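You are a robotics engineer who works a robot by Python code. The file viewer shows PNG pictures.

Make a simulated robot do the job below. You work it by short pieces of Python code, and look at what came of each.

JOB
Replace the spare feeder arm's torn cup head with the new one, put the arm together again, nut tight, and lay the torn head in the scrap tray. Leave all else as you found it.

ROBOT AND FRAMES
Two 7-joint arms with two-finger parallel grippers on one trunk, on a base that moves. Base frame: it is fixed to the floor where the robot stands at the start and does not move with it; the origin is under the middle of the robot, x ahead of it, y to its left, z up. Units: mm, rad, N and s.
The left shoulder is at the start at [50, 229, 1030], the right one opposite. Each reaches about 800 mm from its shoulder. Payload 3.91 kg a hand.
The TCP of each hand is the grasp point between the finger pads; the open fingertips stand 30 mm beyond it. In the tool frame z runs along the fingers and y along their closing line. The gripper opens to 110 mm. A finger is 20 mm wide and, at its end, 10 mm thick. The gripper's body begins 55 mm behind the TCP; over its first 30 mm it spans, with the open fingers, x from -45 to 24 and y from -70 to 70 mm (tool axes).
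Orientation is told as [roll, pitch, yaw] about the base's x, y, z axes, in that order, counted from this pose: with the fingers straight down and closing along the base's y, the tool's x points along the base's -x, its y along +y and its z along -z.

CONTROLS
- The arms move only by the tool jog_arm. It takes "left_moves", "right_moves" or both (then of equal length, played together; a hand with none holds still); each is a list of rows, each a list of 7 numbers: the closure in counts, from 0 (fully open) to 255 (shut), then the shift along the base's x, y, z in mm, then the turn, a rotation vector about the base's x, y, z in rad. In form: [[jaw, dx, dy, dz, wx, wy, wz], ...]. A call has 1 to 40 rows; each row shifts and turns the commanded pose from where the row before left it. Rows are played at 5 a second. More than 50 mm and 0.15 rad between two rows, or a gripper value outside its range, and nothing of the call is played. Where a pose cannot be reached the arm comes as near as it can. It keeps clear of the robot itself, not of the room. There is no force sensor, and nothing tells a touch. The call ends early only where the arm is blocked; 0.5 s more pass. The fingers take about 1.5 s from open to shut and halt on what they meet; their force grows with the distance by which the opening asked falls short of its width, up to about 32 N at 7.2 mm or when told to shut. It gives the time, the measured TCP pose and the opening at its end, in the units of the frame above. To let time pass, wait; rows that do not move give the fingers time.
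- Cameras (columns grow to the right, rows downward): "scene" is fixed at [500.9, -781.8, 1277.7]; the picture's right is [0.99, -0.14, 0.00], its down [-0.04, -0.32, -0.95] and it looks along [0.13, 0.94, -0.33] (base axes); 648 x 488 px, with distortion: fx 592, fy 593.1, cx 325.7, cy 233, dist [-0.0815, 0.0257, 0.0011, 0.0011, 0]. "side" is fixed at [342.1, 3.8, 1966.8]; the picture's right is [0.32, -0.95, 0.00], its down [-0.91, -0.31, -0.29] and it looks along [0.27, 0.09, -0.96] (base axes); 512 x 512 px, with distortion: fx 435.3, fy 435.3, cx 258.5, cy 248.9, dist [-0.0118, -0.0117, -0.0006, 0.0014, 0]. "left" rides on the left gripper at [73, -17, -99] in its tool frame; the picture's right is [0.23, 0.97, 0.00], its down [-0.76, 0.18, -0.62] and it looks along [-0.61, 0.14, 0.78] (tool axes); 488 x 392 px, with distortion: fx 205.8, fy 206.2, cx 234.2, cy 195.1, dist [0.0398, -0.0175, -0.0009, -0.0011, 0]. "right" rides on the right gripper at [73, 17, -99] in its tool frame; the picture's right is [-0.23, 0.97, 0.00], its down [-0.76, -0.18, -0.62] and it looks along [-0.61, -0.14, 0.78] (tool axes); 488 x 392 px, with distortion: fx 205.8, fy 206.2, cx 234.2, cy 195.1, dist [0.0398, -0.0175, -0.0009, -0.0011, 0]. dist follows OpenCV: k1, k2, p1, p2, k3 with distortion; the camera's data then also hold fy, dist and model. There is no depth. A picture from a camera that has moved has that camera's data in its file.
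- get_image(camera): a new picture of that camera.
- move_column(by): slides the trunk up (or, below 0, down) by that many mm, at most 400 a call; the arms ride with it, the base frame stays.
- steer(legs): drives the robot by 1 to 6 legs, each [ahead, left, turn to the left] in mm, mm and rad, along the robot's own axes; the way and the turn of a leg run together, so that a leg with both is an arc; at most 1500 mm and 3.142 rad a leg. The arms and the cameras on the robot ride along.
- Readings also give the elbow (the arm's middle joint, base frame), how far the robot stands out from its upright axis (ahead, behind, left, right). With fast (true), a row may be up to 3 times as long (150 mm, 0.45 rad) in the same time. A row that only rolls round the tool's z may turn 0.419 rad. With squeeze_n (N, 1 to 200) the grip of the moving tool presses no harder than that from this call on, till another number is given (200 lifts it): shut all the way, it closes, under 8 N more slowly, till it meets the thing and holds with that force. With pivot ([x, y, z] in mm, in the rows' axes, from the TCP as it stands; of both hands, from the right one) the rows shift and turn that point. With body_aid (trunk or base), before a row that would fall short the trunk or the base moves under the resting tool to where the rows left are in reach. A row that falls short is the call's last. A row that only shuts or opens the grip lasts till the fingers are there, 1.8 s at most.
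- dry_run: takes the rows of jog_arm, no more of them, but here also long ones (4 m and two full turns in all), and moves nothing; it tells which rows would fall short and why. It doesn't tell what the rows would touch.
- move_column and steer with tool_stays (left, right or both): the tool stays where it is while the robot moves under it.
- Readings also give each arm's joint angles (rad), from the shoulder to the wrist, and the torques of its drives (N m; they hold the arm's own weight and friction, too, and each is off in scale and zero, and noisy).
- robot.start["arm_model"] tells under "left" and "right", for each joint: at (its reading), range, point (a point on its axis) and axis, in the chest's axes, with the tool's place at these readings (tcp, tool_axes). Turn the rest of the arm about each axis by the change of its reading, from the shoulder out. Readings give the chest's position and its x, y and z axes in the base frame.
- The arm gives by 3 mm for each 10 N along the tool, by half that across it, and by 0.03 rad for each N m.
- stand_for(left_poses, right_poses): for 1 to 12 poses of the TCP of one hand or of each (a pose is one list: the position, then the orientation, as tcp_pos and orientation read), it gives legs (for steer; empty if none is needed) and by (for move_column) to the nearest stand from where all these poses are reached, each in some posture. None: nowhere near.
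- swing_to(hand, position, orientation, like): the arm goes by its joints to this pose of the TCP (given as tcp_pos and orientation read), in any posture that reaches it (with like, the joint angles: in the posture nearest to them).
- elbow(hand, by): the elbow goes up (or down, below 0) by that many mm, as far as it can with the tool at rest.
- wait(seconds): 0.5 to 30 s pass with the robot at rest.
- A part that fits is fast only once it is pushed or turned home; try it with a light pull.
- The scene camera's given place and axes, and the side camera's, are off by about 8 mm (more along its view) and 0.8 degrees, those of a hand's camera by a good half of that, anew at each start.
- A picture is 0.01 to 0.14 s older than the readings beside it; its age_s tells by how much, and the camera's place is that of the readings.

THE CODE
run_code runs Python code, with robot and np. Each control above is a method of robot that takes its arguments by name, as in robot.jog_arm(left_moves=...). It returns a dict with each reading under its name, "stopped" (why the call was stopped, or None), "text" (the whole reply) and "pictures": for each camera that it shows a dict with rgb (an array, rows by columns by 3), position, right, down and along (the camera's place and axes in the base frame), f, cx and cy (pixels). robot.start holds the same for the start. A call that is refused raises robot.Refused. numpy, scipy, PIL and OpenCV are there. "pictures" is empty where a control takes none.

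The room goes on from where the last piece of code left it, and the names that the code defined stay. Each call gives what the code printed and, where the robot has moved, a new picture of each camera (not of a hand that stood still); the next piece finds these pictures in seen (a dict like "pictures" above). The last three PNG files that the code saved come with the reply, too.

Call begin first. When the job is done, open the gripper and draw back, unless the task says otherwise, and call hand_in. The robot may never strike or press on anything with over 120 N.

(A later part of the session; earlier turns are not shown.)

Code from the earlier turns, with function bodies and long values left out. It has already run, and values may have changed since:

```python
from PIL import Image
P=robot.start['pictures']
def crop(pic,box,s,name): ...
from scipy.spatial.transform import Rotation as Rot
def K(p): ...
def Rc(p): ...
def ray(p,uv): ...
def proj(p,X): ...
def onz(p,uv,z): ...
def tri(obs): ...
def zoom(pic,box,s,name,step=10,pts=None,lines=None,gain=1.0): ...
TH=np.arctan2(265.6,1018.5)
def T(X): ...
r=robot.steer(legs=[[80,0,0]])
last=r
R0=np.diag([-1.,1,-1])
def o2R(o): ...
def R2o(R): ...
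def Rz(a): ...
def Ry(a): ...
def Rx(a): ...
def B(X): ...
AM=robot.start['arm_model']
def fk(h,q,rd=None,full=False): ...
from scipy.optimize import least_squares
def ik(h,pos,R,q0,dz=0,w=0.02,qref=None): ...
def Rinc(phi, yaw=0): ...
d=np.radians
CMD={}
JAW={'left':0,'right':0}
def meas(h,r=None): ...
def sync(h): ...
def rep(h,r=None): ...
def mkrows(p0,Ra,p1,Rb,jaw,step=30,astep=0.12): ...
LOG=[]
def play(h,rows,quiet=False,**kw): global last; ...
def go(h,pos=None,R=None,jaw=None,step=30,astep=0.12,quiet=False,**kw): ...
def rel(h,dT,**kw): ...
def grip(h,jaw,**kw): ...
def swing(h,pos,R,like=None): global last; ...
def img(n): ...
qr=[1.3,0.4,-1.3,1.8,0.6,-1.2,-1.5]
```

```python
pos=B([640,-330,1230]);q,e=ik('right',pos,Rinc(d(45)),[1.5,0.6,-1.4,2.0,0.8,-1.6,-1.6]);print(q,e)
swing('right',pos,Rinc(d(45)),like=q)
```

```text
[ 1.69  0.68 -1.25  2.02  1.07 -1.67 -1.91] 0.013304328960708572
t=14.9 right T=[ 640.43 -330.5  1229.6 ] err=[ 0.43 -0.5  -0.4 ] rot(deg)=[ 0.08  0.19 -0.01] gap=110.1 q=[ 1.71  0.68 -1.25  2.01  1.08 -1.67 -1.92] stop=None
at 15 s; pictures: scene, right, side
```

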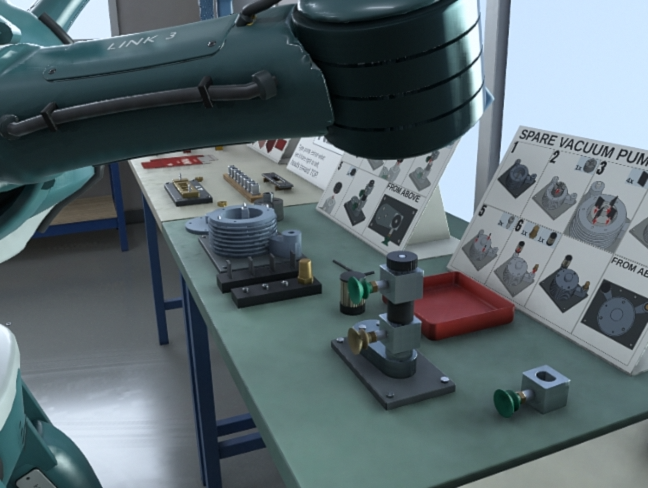

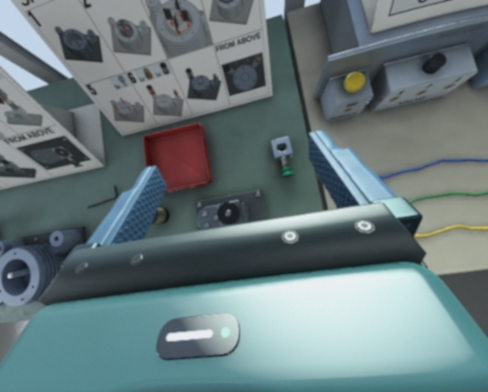

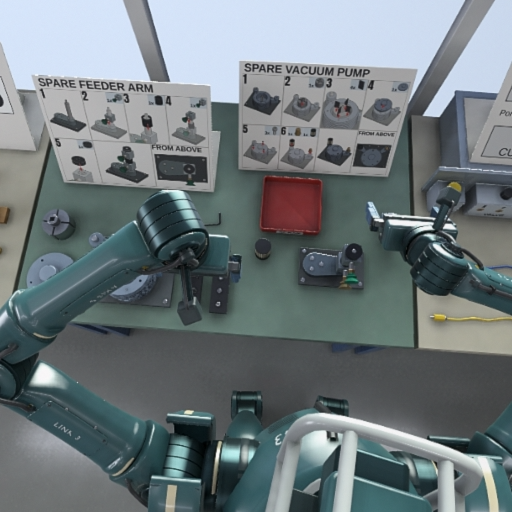

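```python
V=[]
def snap(h='right',tag=''):
    p=img(h); p['cmd']=CMD[h]; p['meas']=meas(h); p['tag']=tag; p['h']=h; V.append(p); return p
snap()
def check(h,pos,R):
    q,e=ik(h,pos,R,last[h+'_joint angles']); pts=fk(h,q,full=True)[2]; print('ik',q,round(e,1),'elbow',T(pts[3]),'wrist',T(pts[5]))
check('right',B([580,-290,1090]),Rinc(d(40)))
check('right',B([540,-320,990]),Rinc(d(30),d(25)))
go('right',B([590,-290,1090]),Rinc(d(40)))
p=snap(); zoom(p,(120,40,360,240),5,'a.png',step=20)
```

```text
ik [ 1.44  0.62 -1.49  2.31  0.62 -1.71 -1.55] 0.0 elbow [ 449.16 -589.65 1191.34] wrist [ 434.5  -290.05 1212.2 ]
ik [ 1.04  1.03 -1.65  2.43 -0.05 -1.03 -1.75] 0.1 elbow [ 338.36 -681.5  1134.07] wrist [ 390.95 -389.53 1085.12]
t=16.5 right T=[ 590.84 -291.21 1090.6 ] err=[ 0.84 -1.21  0.6 ] rot(deg)=[ 0.11 -0.13 -0.07] gap=110.1 q=[ 1.45  0.62 -1.5   2.29  0.62 -1.68 -1.56] stop=None
at 17 s; pictures: scene, right, side, a.png
```

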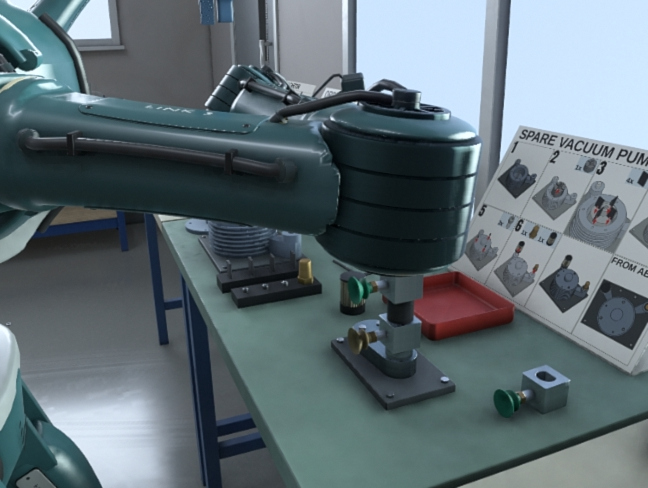

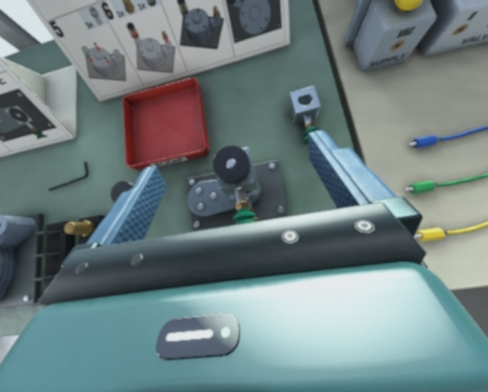

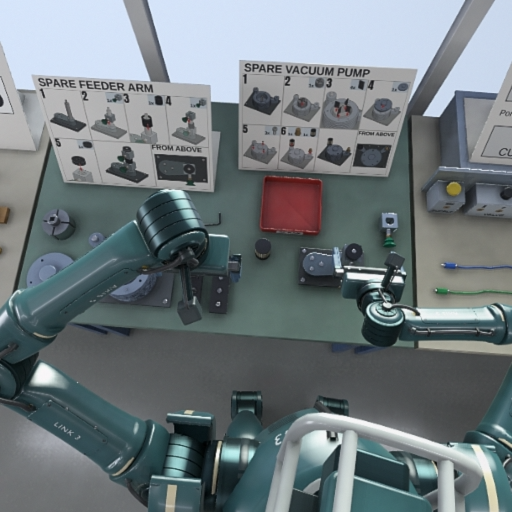

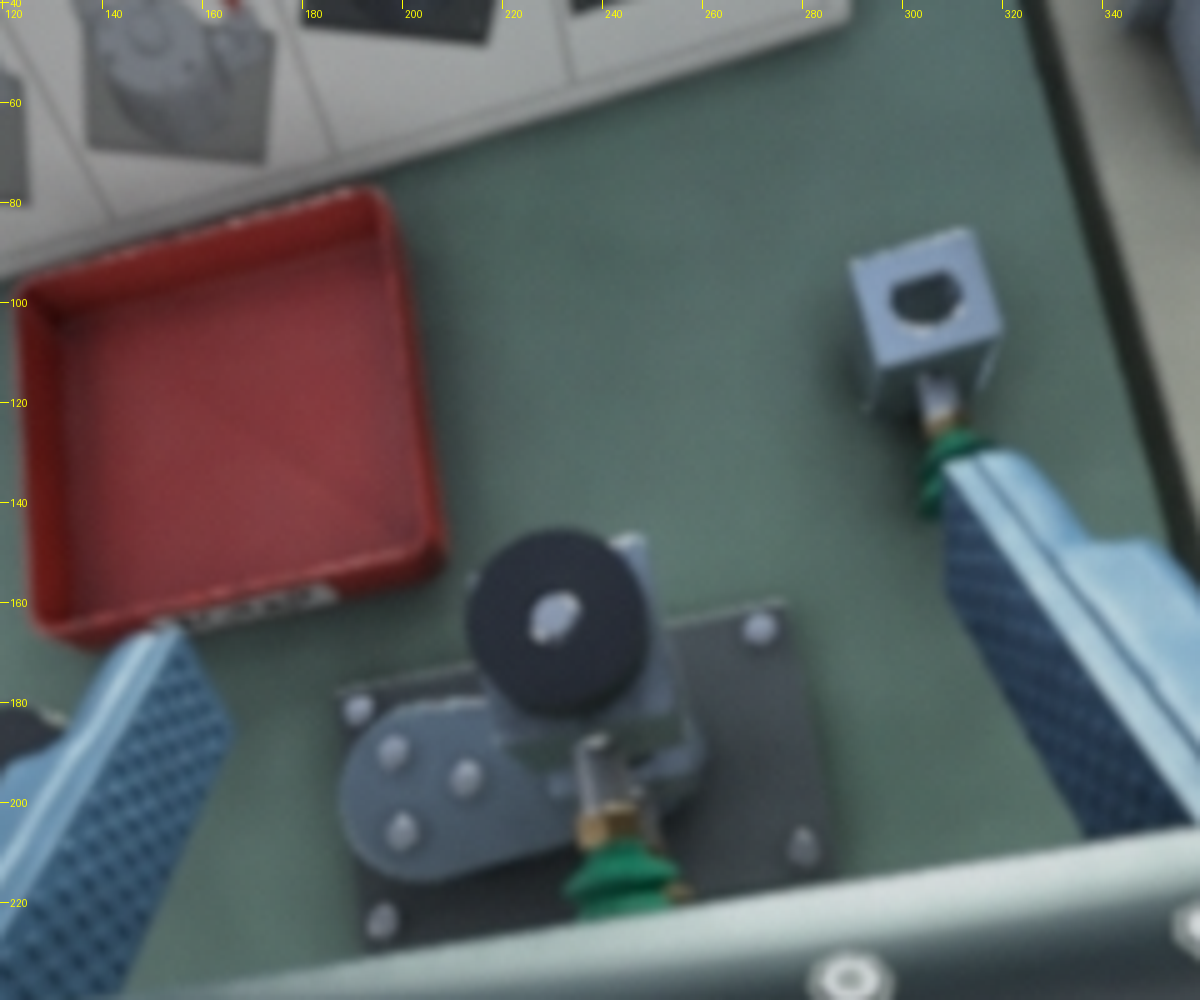

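```python
check('right',B([545,-390,1000]),Rinc(d(15),d(45)))
go('right',B([560,-390,1090]),Rinc(d(20),d(45)))
p=snap()
go('right',B([545,-390,1000]),Rinc(d(15),d(45)))
p=snap(); zoom(p,(120,40,360,240),5,'a.png',step=20)
```

```text
ik [ 1.09  1.4  -1.76  2.24 -1.31 -0.25 -0.71] 0.4 elbow [ 249.13 -727.99 1188.55] wrist [ 415.09 -519.38 1049.47]
t=18.6 right T=[ 558.48 -389.12 1090.9 ] err=[-1.52  0.88  0.9 ] rot(deg)=[-0.13 -0.15  0.21] gap=110.1 q=[ 1.44  1.48 -1.72  2.36  0.81 -0.19 -2.57] stop=None
t=20.0 right T=[ 545.68 -389.09  999.6 ] err=[ 0.68  0.91 -0.4 ] rot(deg)=[0.09 0.01 0.11] gap=110.1 q=[ 0.12  1.32 -0.71  2.23 -0.72 -0.05 -1.41] stop=None
at 20 s; pictures: scene, right, side, a.png
```

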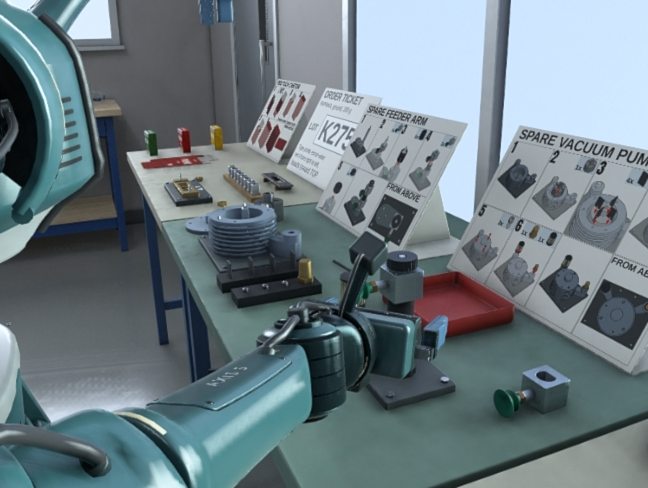

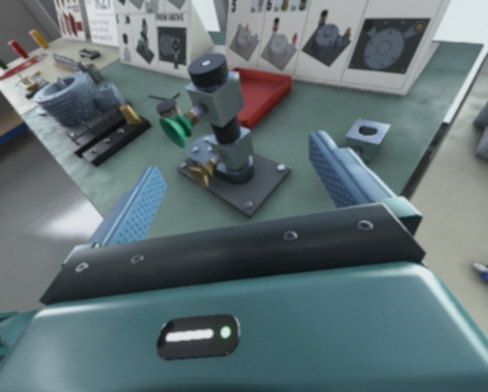

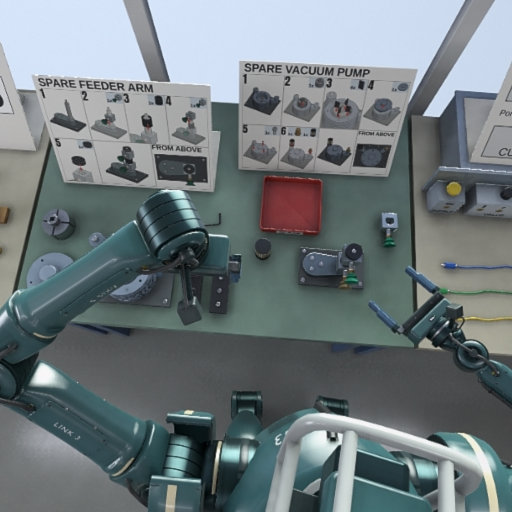

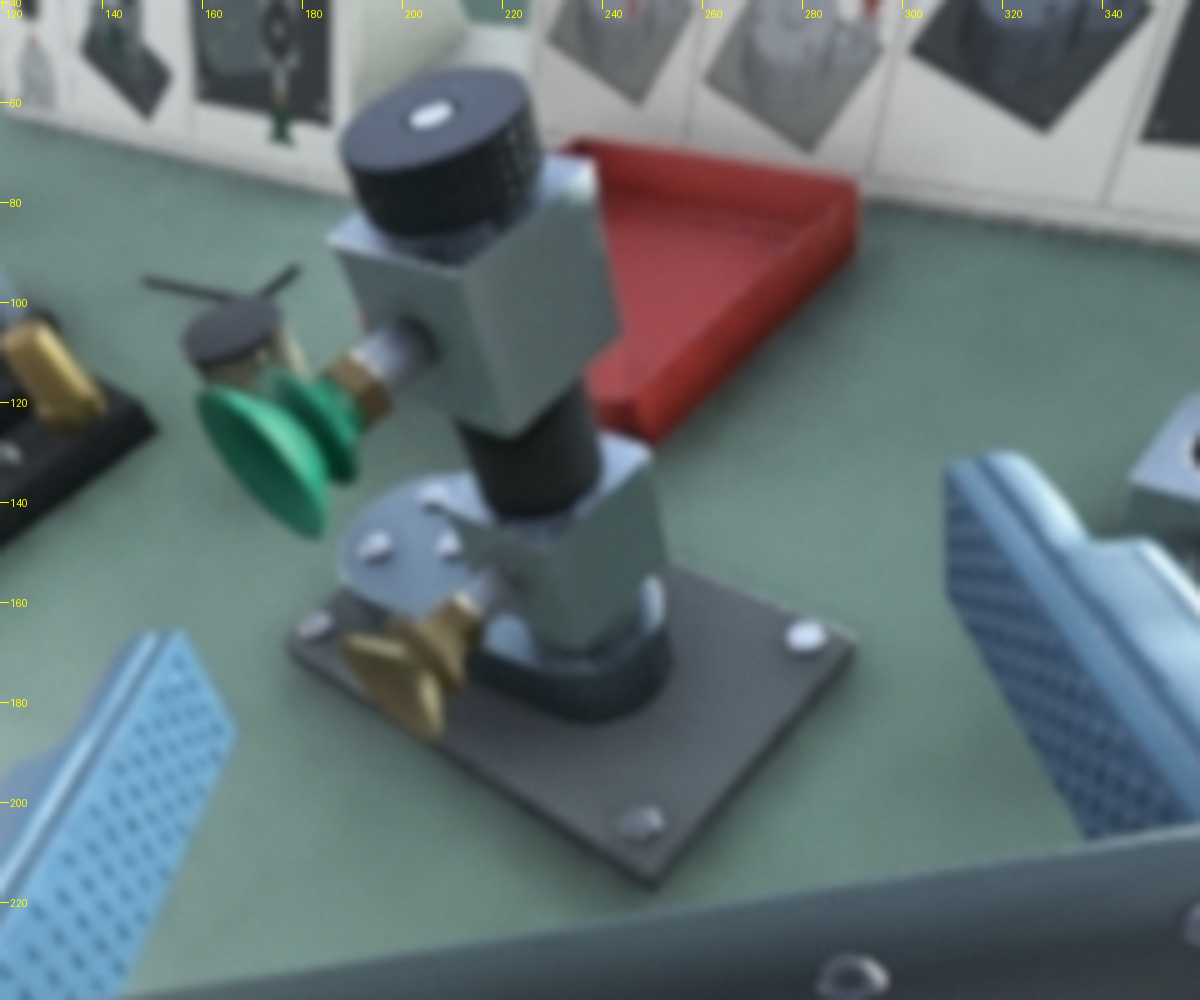

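```python
rel('right',[0,0,70])
check('right',B([610,-290,1050]),Rinc(d(35)))
go('right',B([600,-330,1080]),Rinc(d(40),d(10)))
go('right',B([595,-283,1045]),Rinc(d(38)))
p=snap(); zoom(p,(140,60,340,240),6,'a.png',step=10)
zoom(V[2],(140,40,400,240),5,'b.png',step=10)
zoom(V[3],(140,40,400,240),5,'c.png',step=10)
```

```text
t=21.3 right T=[ 546.03 -390.11 1069.1 ] err=[ 1.03 -0.11 -0.9 ] rot(deg)=[0.06 0.06 0.05] gap=110.1 q=[ 0.72  1.5  -1.15  2.36 -0.23 -0.1  -1.66] stop=None
ik [ 1.04  0.59 -1.28  2.22  0.24 -1.67 -1.8 ] 0.1 elbow [ 421.81 -581.84 1093.8 ] wrist [ 454.39 -290.12 1158.98]
t=23.1 right T=[ 600.36 -330.8  1079.7 ] err=[ 0.36 -0.8  -0.3 ] rot(deg)=[ 0.16  0.18 -0.01] gap=110.1 q=[ 1.28  0.86 -1.36  2.32  0.6  -1.42 -1.86] stop=None
t=24.0 right T=[ 596.05 -283.89 1046.8 ] err=[ 1.05 -0.89  1.8 ] rot(deg)=[ 0.14  0.03 -0.19] gap=110.1 q=[ 1.17  0.59 -1.43  2.23  0.34 -1.68 -1.65] stop=None
at 24 s; pictures: scene, right, side, a.png, b.png, c.png
```

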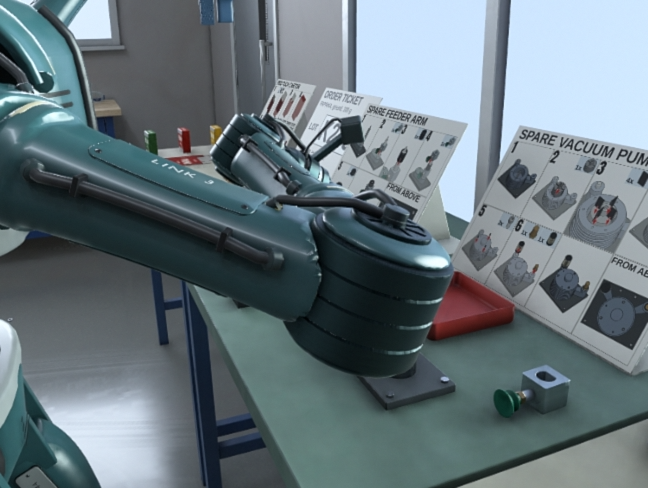

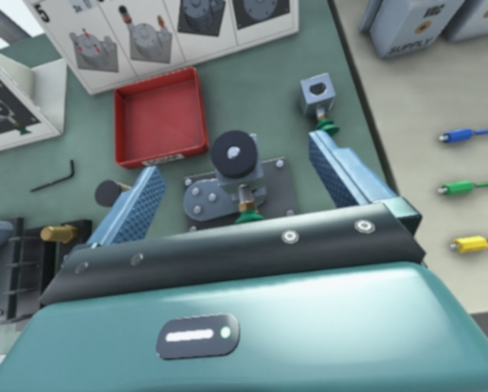

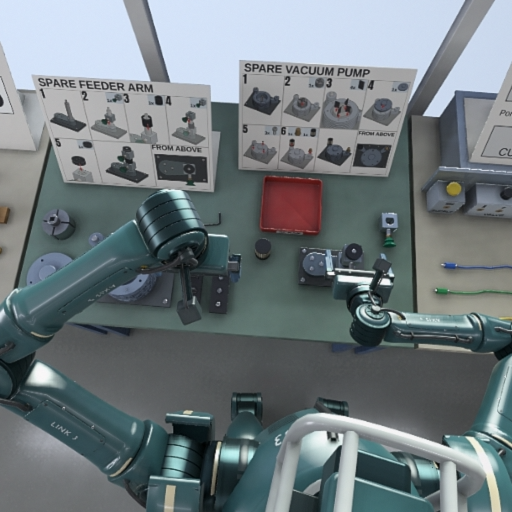

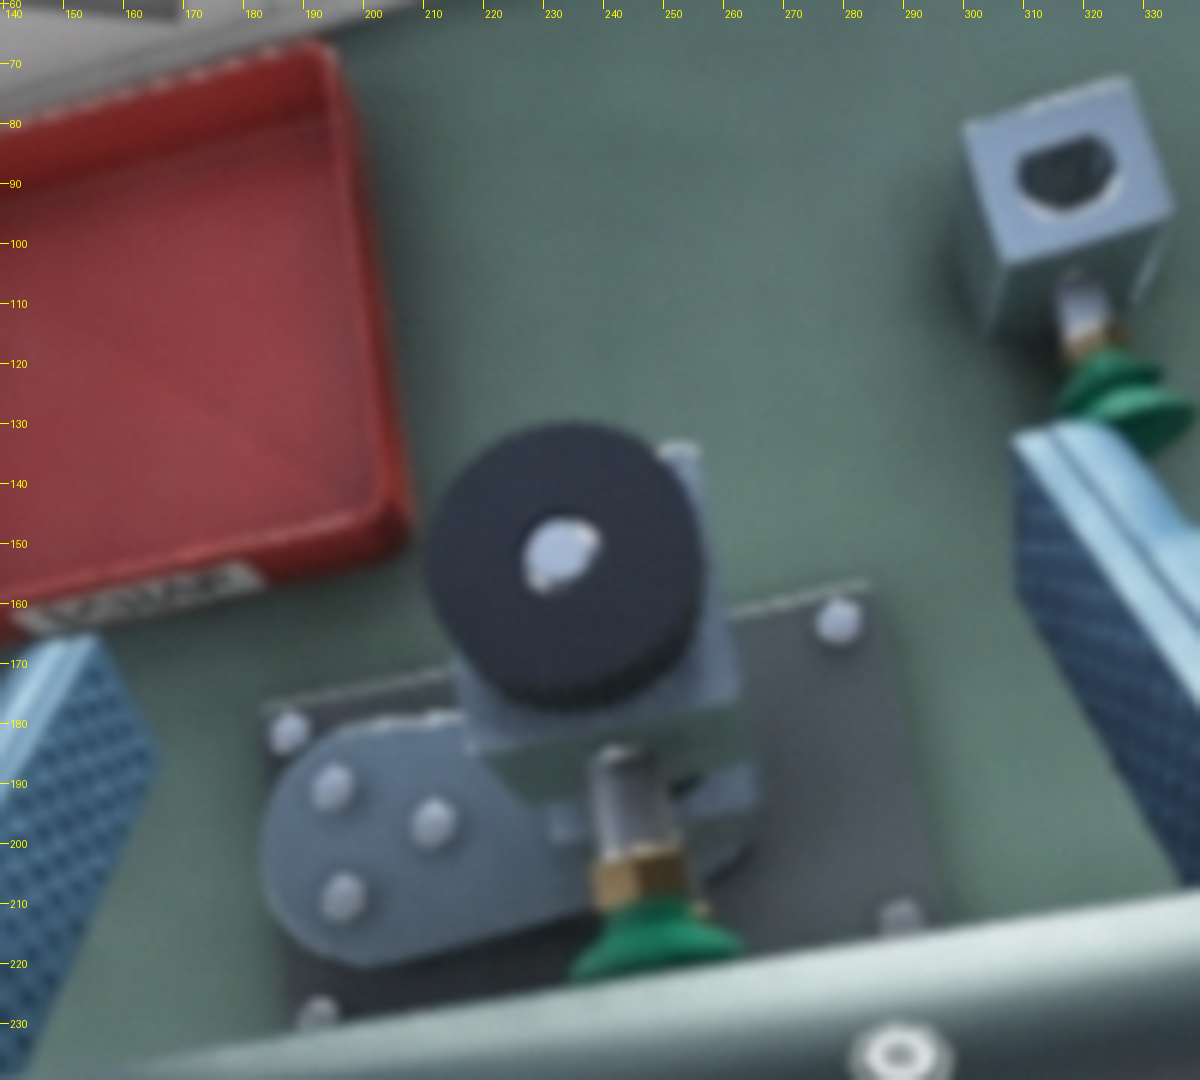

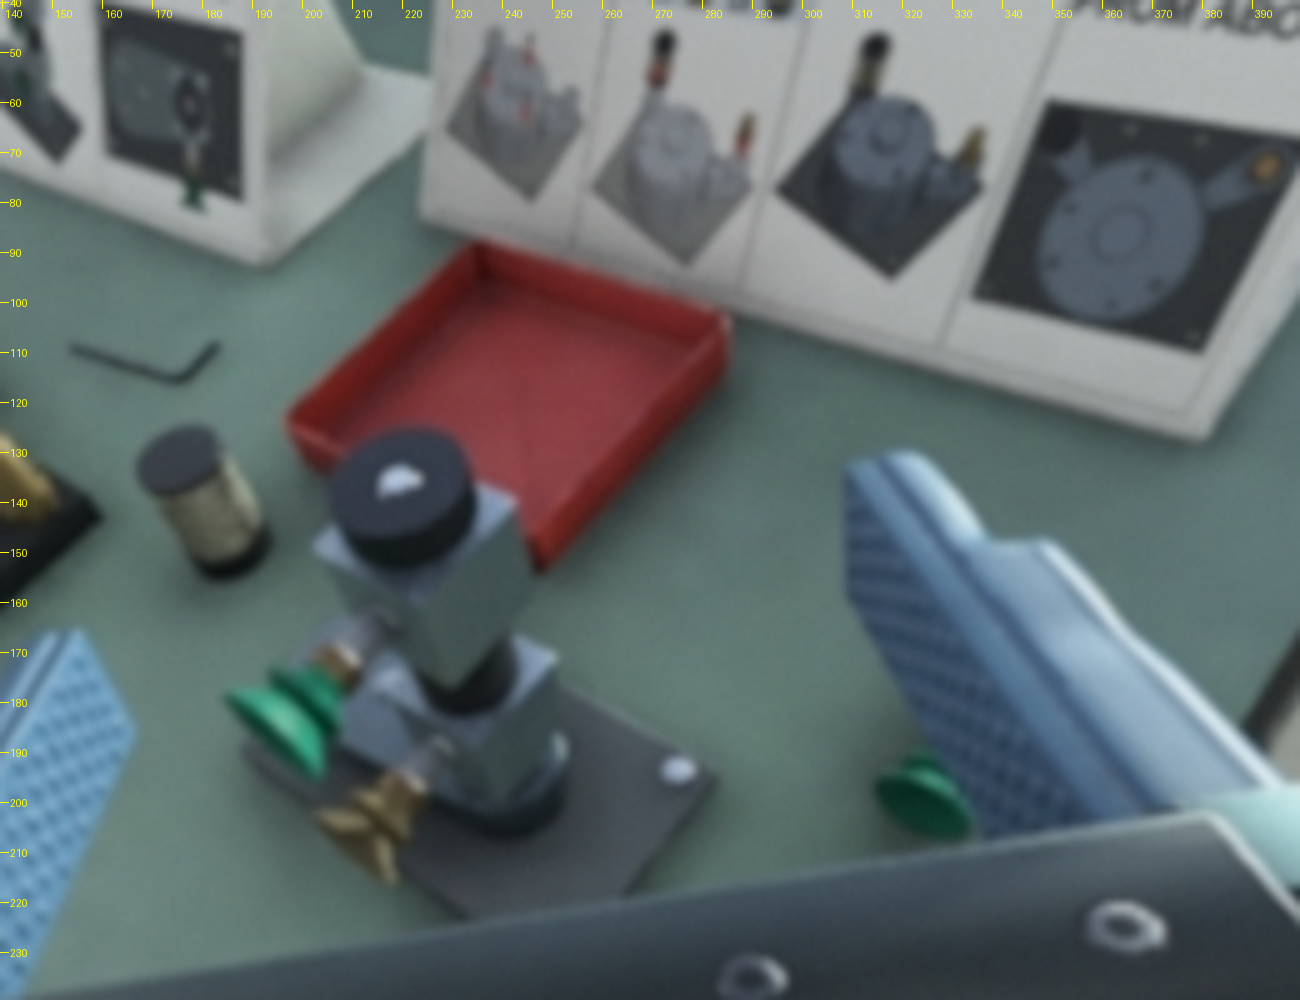

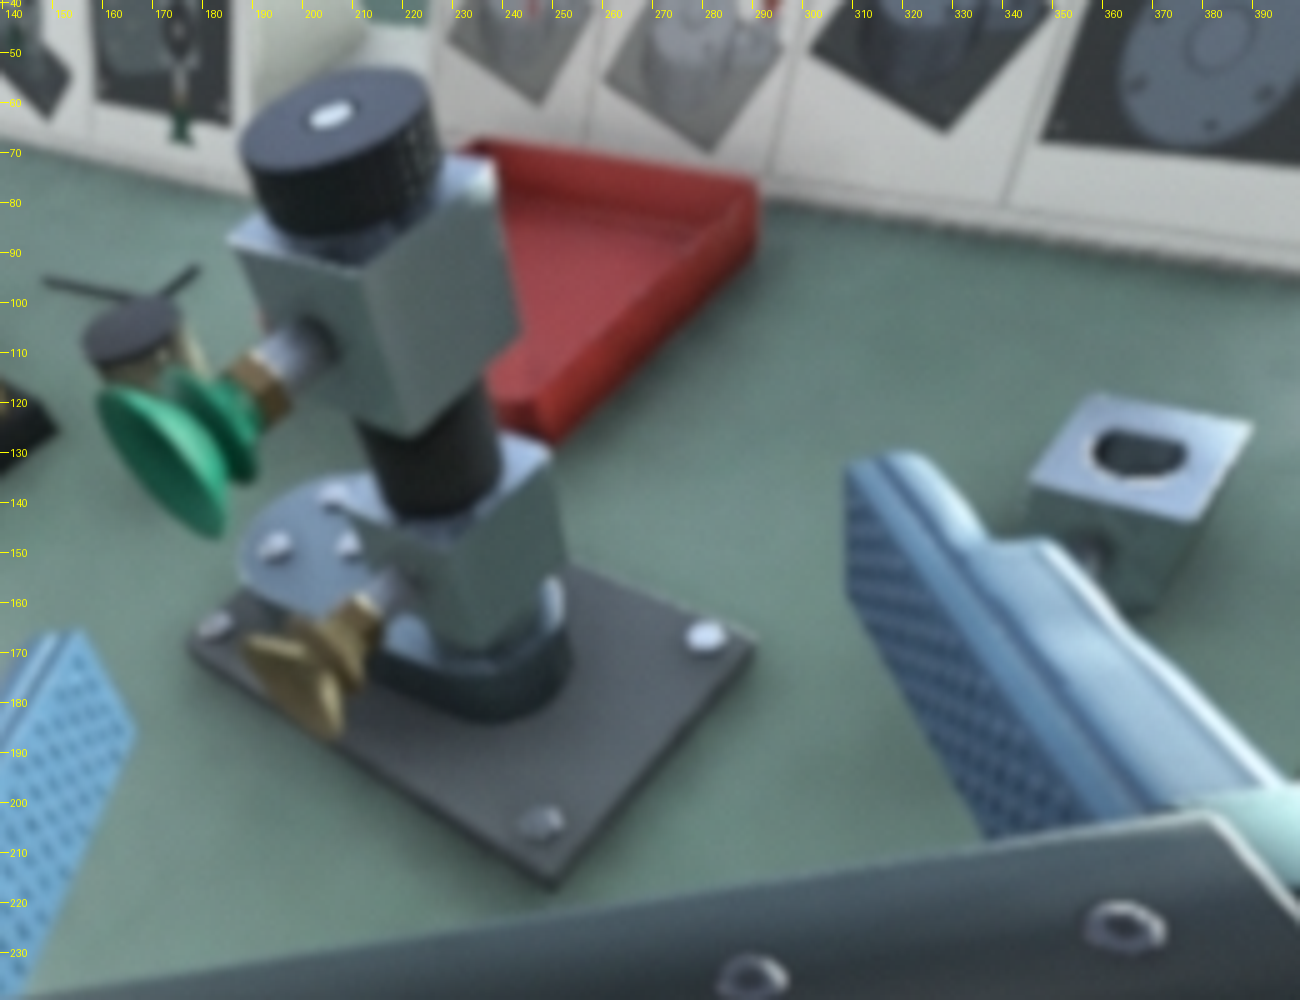

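```python
go('right',B([560,-420,1080]),Rinc(d(20),d(45)))
go('right',B([560,-450,990]),Rinc(d(15),d(50)))
snap()
def Rdown(yaw): return Rz(TH+yaw)@R0   # yaw 0: camera toward the robot
check('left',B([636,-280,1100]),Rdown(0))
go('left',B([600,-200,1200]),Rdown(0))
go('left',B([636,-280,1120]),Rdown(0))
p=snap('left'); zoom(p,(130,20,350,240),5,'a.png',step=10)
print(last['text'])
```

```text
t=28.0 right T=[ 559.65 -420.32 1080.5 ] err=[-0.35 -0.32  0.5 ] rot(deg)=[-0.23  0.07 -0.09] gap=110.1 q=[-0.58  1.67  0.21  2.3   1.01 -0.03 -2.77] stop=None
t=29.3 right T=[ 560.77 -448.93  991.  ] err=[0.77 1.07 1.  ] rot(deg)=[0.19 0.05 0.14] gap=110.1 q=[-1.12  1.82  0.35  2.03  1.01  0.49 -2.93] stop=None
ik [ 1.91 -0.12 -1.9   1.05 -1.1   1.44 -2.06] 0.0 elbow [ 479.85  -24.88 1320.49] wrist [ 635.95 -280.   1290.01]
t=31.8 left T=[ 600.56 -197.64 1198.6 ] err=[ 0.56  2.36 -1.4 ] rot(deg)=[ 0.06  0.06 -0.12] gap=109.8 q=[ 2.13  0.17 -1.84  1.38 -1.    1.54 -2.02] stop=None
t=33.0 left T=[ 636.92 -278.95 1120.4 ] err=[0.92 1.05 0.4 ] rot(deg)=[ 0.06  0.17 -0.12] gap=109.8 q=[ 1.93 -0.12 -1.88  1.03 -1.08  1.47 -2.07] stop=None
time: 33.0
left_tcp_pos: [686.7, -109.2, 1120.4]
left_orientation: [0.001, 0.003, 0.253]
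left_finger_gap: 109.8
left_joint angles: [1.927, -0.122, -1.883, 1.03, -1.084, 1.47, -2.072]
left_joint torques: [15.18, 2.45, 5.42, -2.36, -0.02, -0.15, 0.16]
left_elbow: [470.0, 94.0, 1330.3]
right_tcp_pos: [655.9, -292.7, 991.4]
right_orientation: [-0.012, 1.311, -2.024]
right_finger_gap: 110.1
right_joint angles: [-1.147, 1.827, 0.37, 2.019, 1.033, 0.501, -2.953]
right_joint torques: [9.13, 4.25, 5.28, 0.48, 0.05, 1.26, -0.07]
right_elbow: [446.9, -630.8, 1248.2]
left joints allow a turn about the tool's z of: [0.873, -4.363]
trunk travel left (down, up): [-449.0, 54.0]
robot x, y, heading: [184.2, -157.7, 0.254]
stands out: [544.0, 295.0, 295.0, 596.0]
chest position: [183.4, -154.3, 1229.7]
chest axes: [[0.9684, 0.2495, 0.0001], [-0.2495, 0.9684, -0.0001], [-0.0001, 0.0001, 1.0]]
at 33 s; pictures: scene, right, left, side, a.png
```

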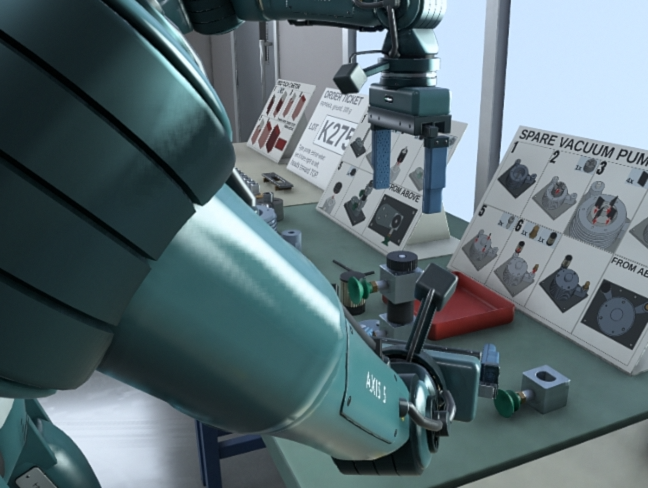

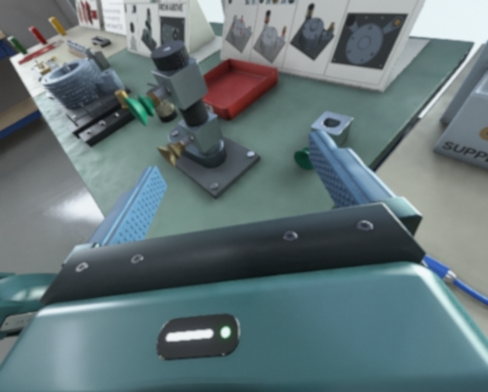

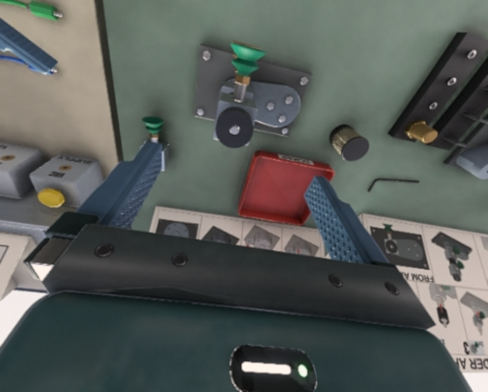

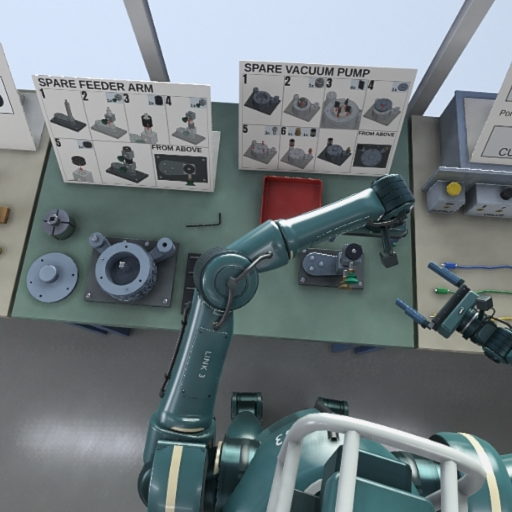

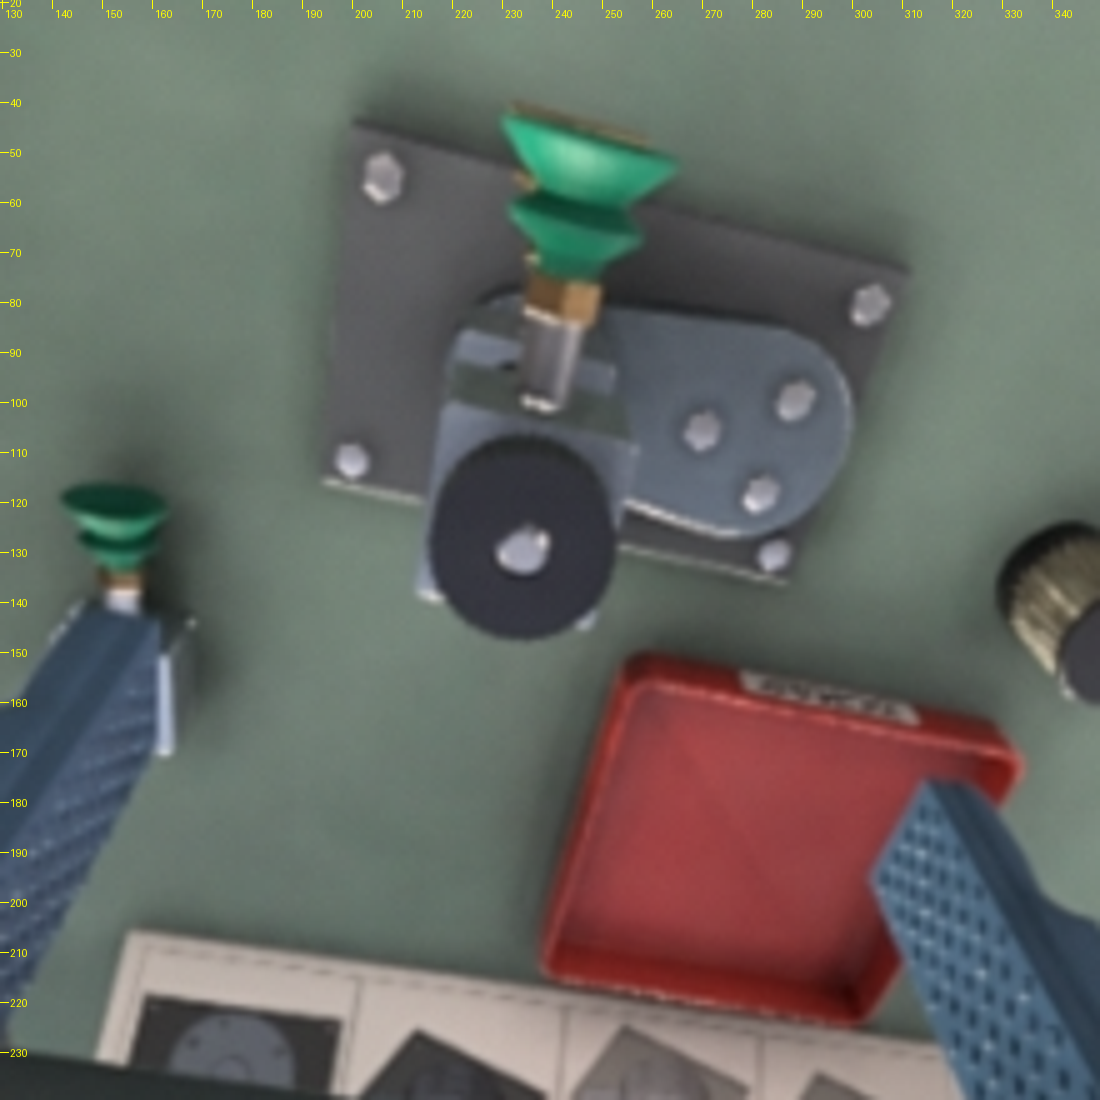

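```python
def rollto(h,dang,dz=0,step=0.3,**kw):
    n=max(1,int(np.ceil(abs(dang)/step)))
    return play(h,[[JAW[h],0,0,dz/n,0,0,dang/n]]*n,**kw)
go('left',B([636,-280,1075]))
ims=[]
for i in range(4):
    if i: rollto('left',np.pi/2,step=0.14)
    p=snap('left'); ims.append(zoom(p,(130,0,350,240),4,None,step=10))
W=Image.new('RGB',(1760,960)); W.paste(ims[0],(0,0));W.paste(ims[1],(880,0)); W.save('a.png')
W=Image.new('RGB',(1760,960)); W.paste(ims[2],(0,0));W.paste(ims[3],(880,0)); W.save('b.png')
print(len(V))
```

```text
t=33.7 left T=[ 636.46 -279.14 1075.2 ] err=[0.46 0.86 0.2 ] rot(deg)=[ 0.06  0.06 -0.23] gap=109.8 q=[ 1.85 -0.12 -1.92  1.06 -1.13  1.39 -2.05] stop=None
t=36.5 left T=[ 636.94 -279.67 1074.8 ] err=[ 0.94  0.33 -0.2 ] rot(deg)=[-0.    0.29  0.12] gap=109.8 q=[ 1.97 -0.17 -2.1   1.06 -0.91  1.3  -0.54] stop=None
t=39.2 left T=[ 637.11 -279.41 1074.4 ] err=[ 1.11  0.59 -0.6 ] rot(deg)=[-0.29 -0.06 -0.14] gap=109.8 q=[ 2.   -0.18 -2.16  1.07 -0.85  1.26  1.  ] stop=None
t=41.9 left T=[ 636.94 -279.67 1074.7 ] err=[ 0.94  0.33 -0.3 ] rot(deg)=[-0.11 -0.06  0.15] gap=109.8 q=[ 2.01 -0.2  -2.2   1.07 -0.81  1.24  2.57] stop=None
11
at 42 s; pictures: scene, left, side, a.png, b.png
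```

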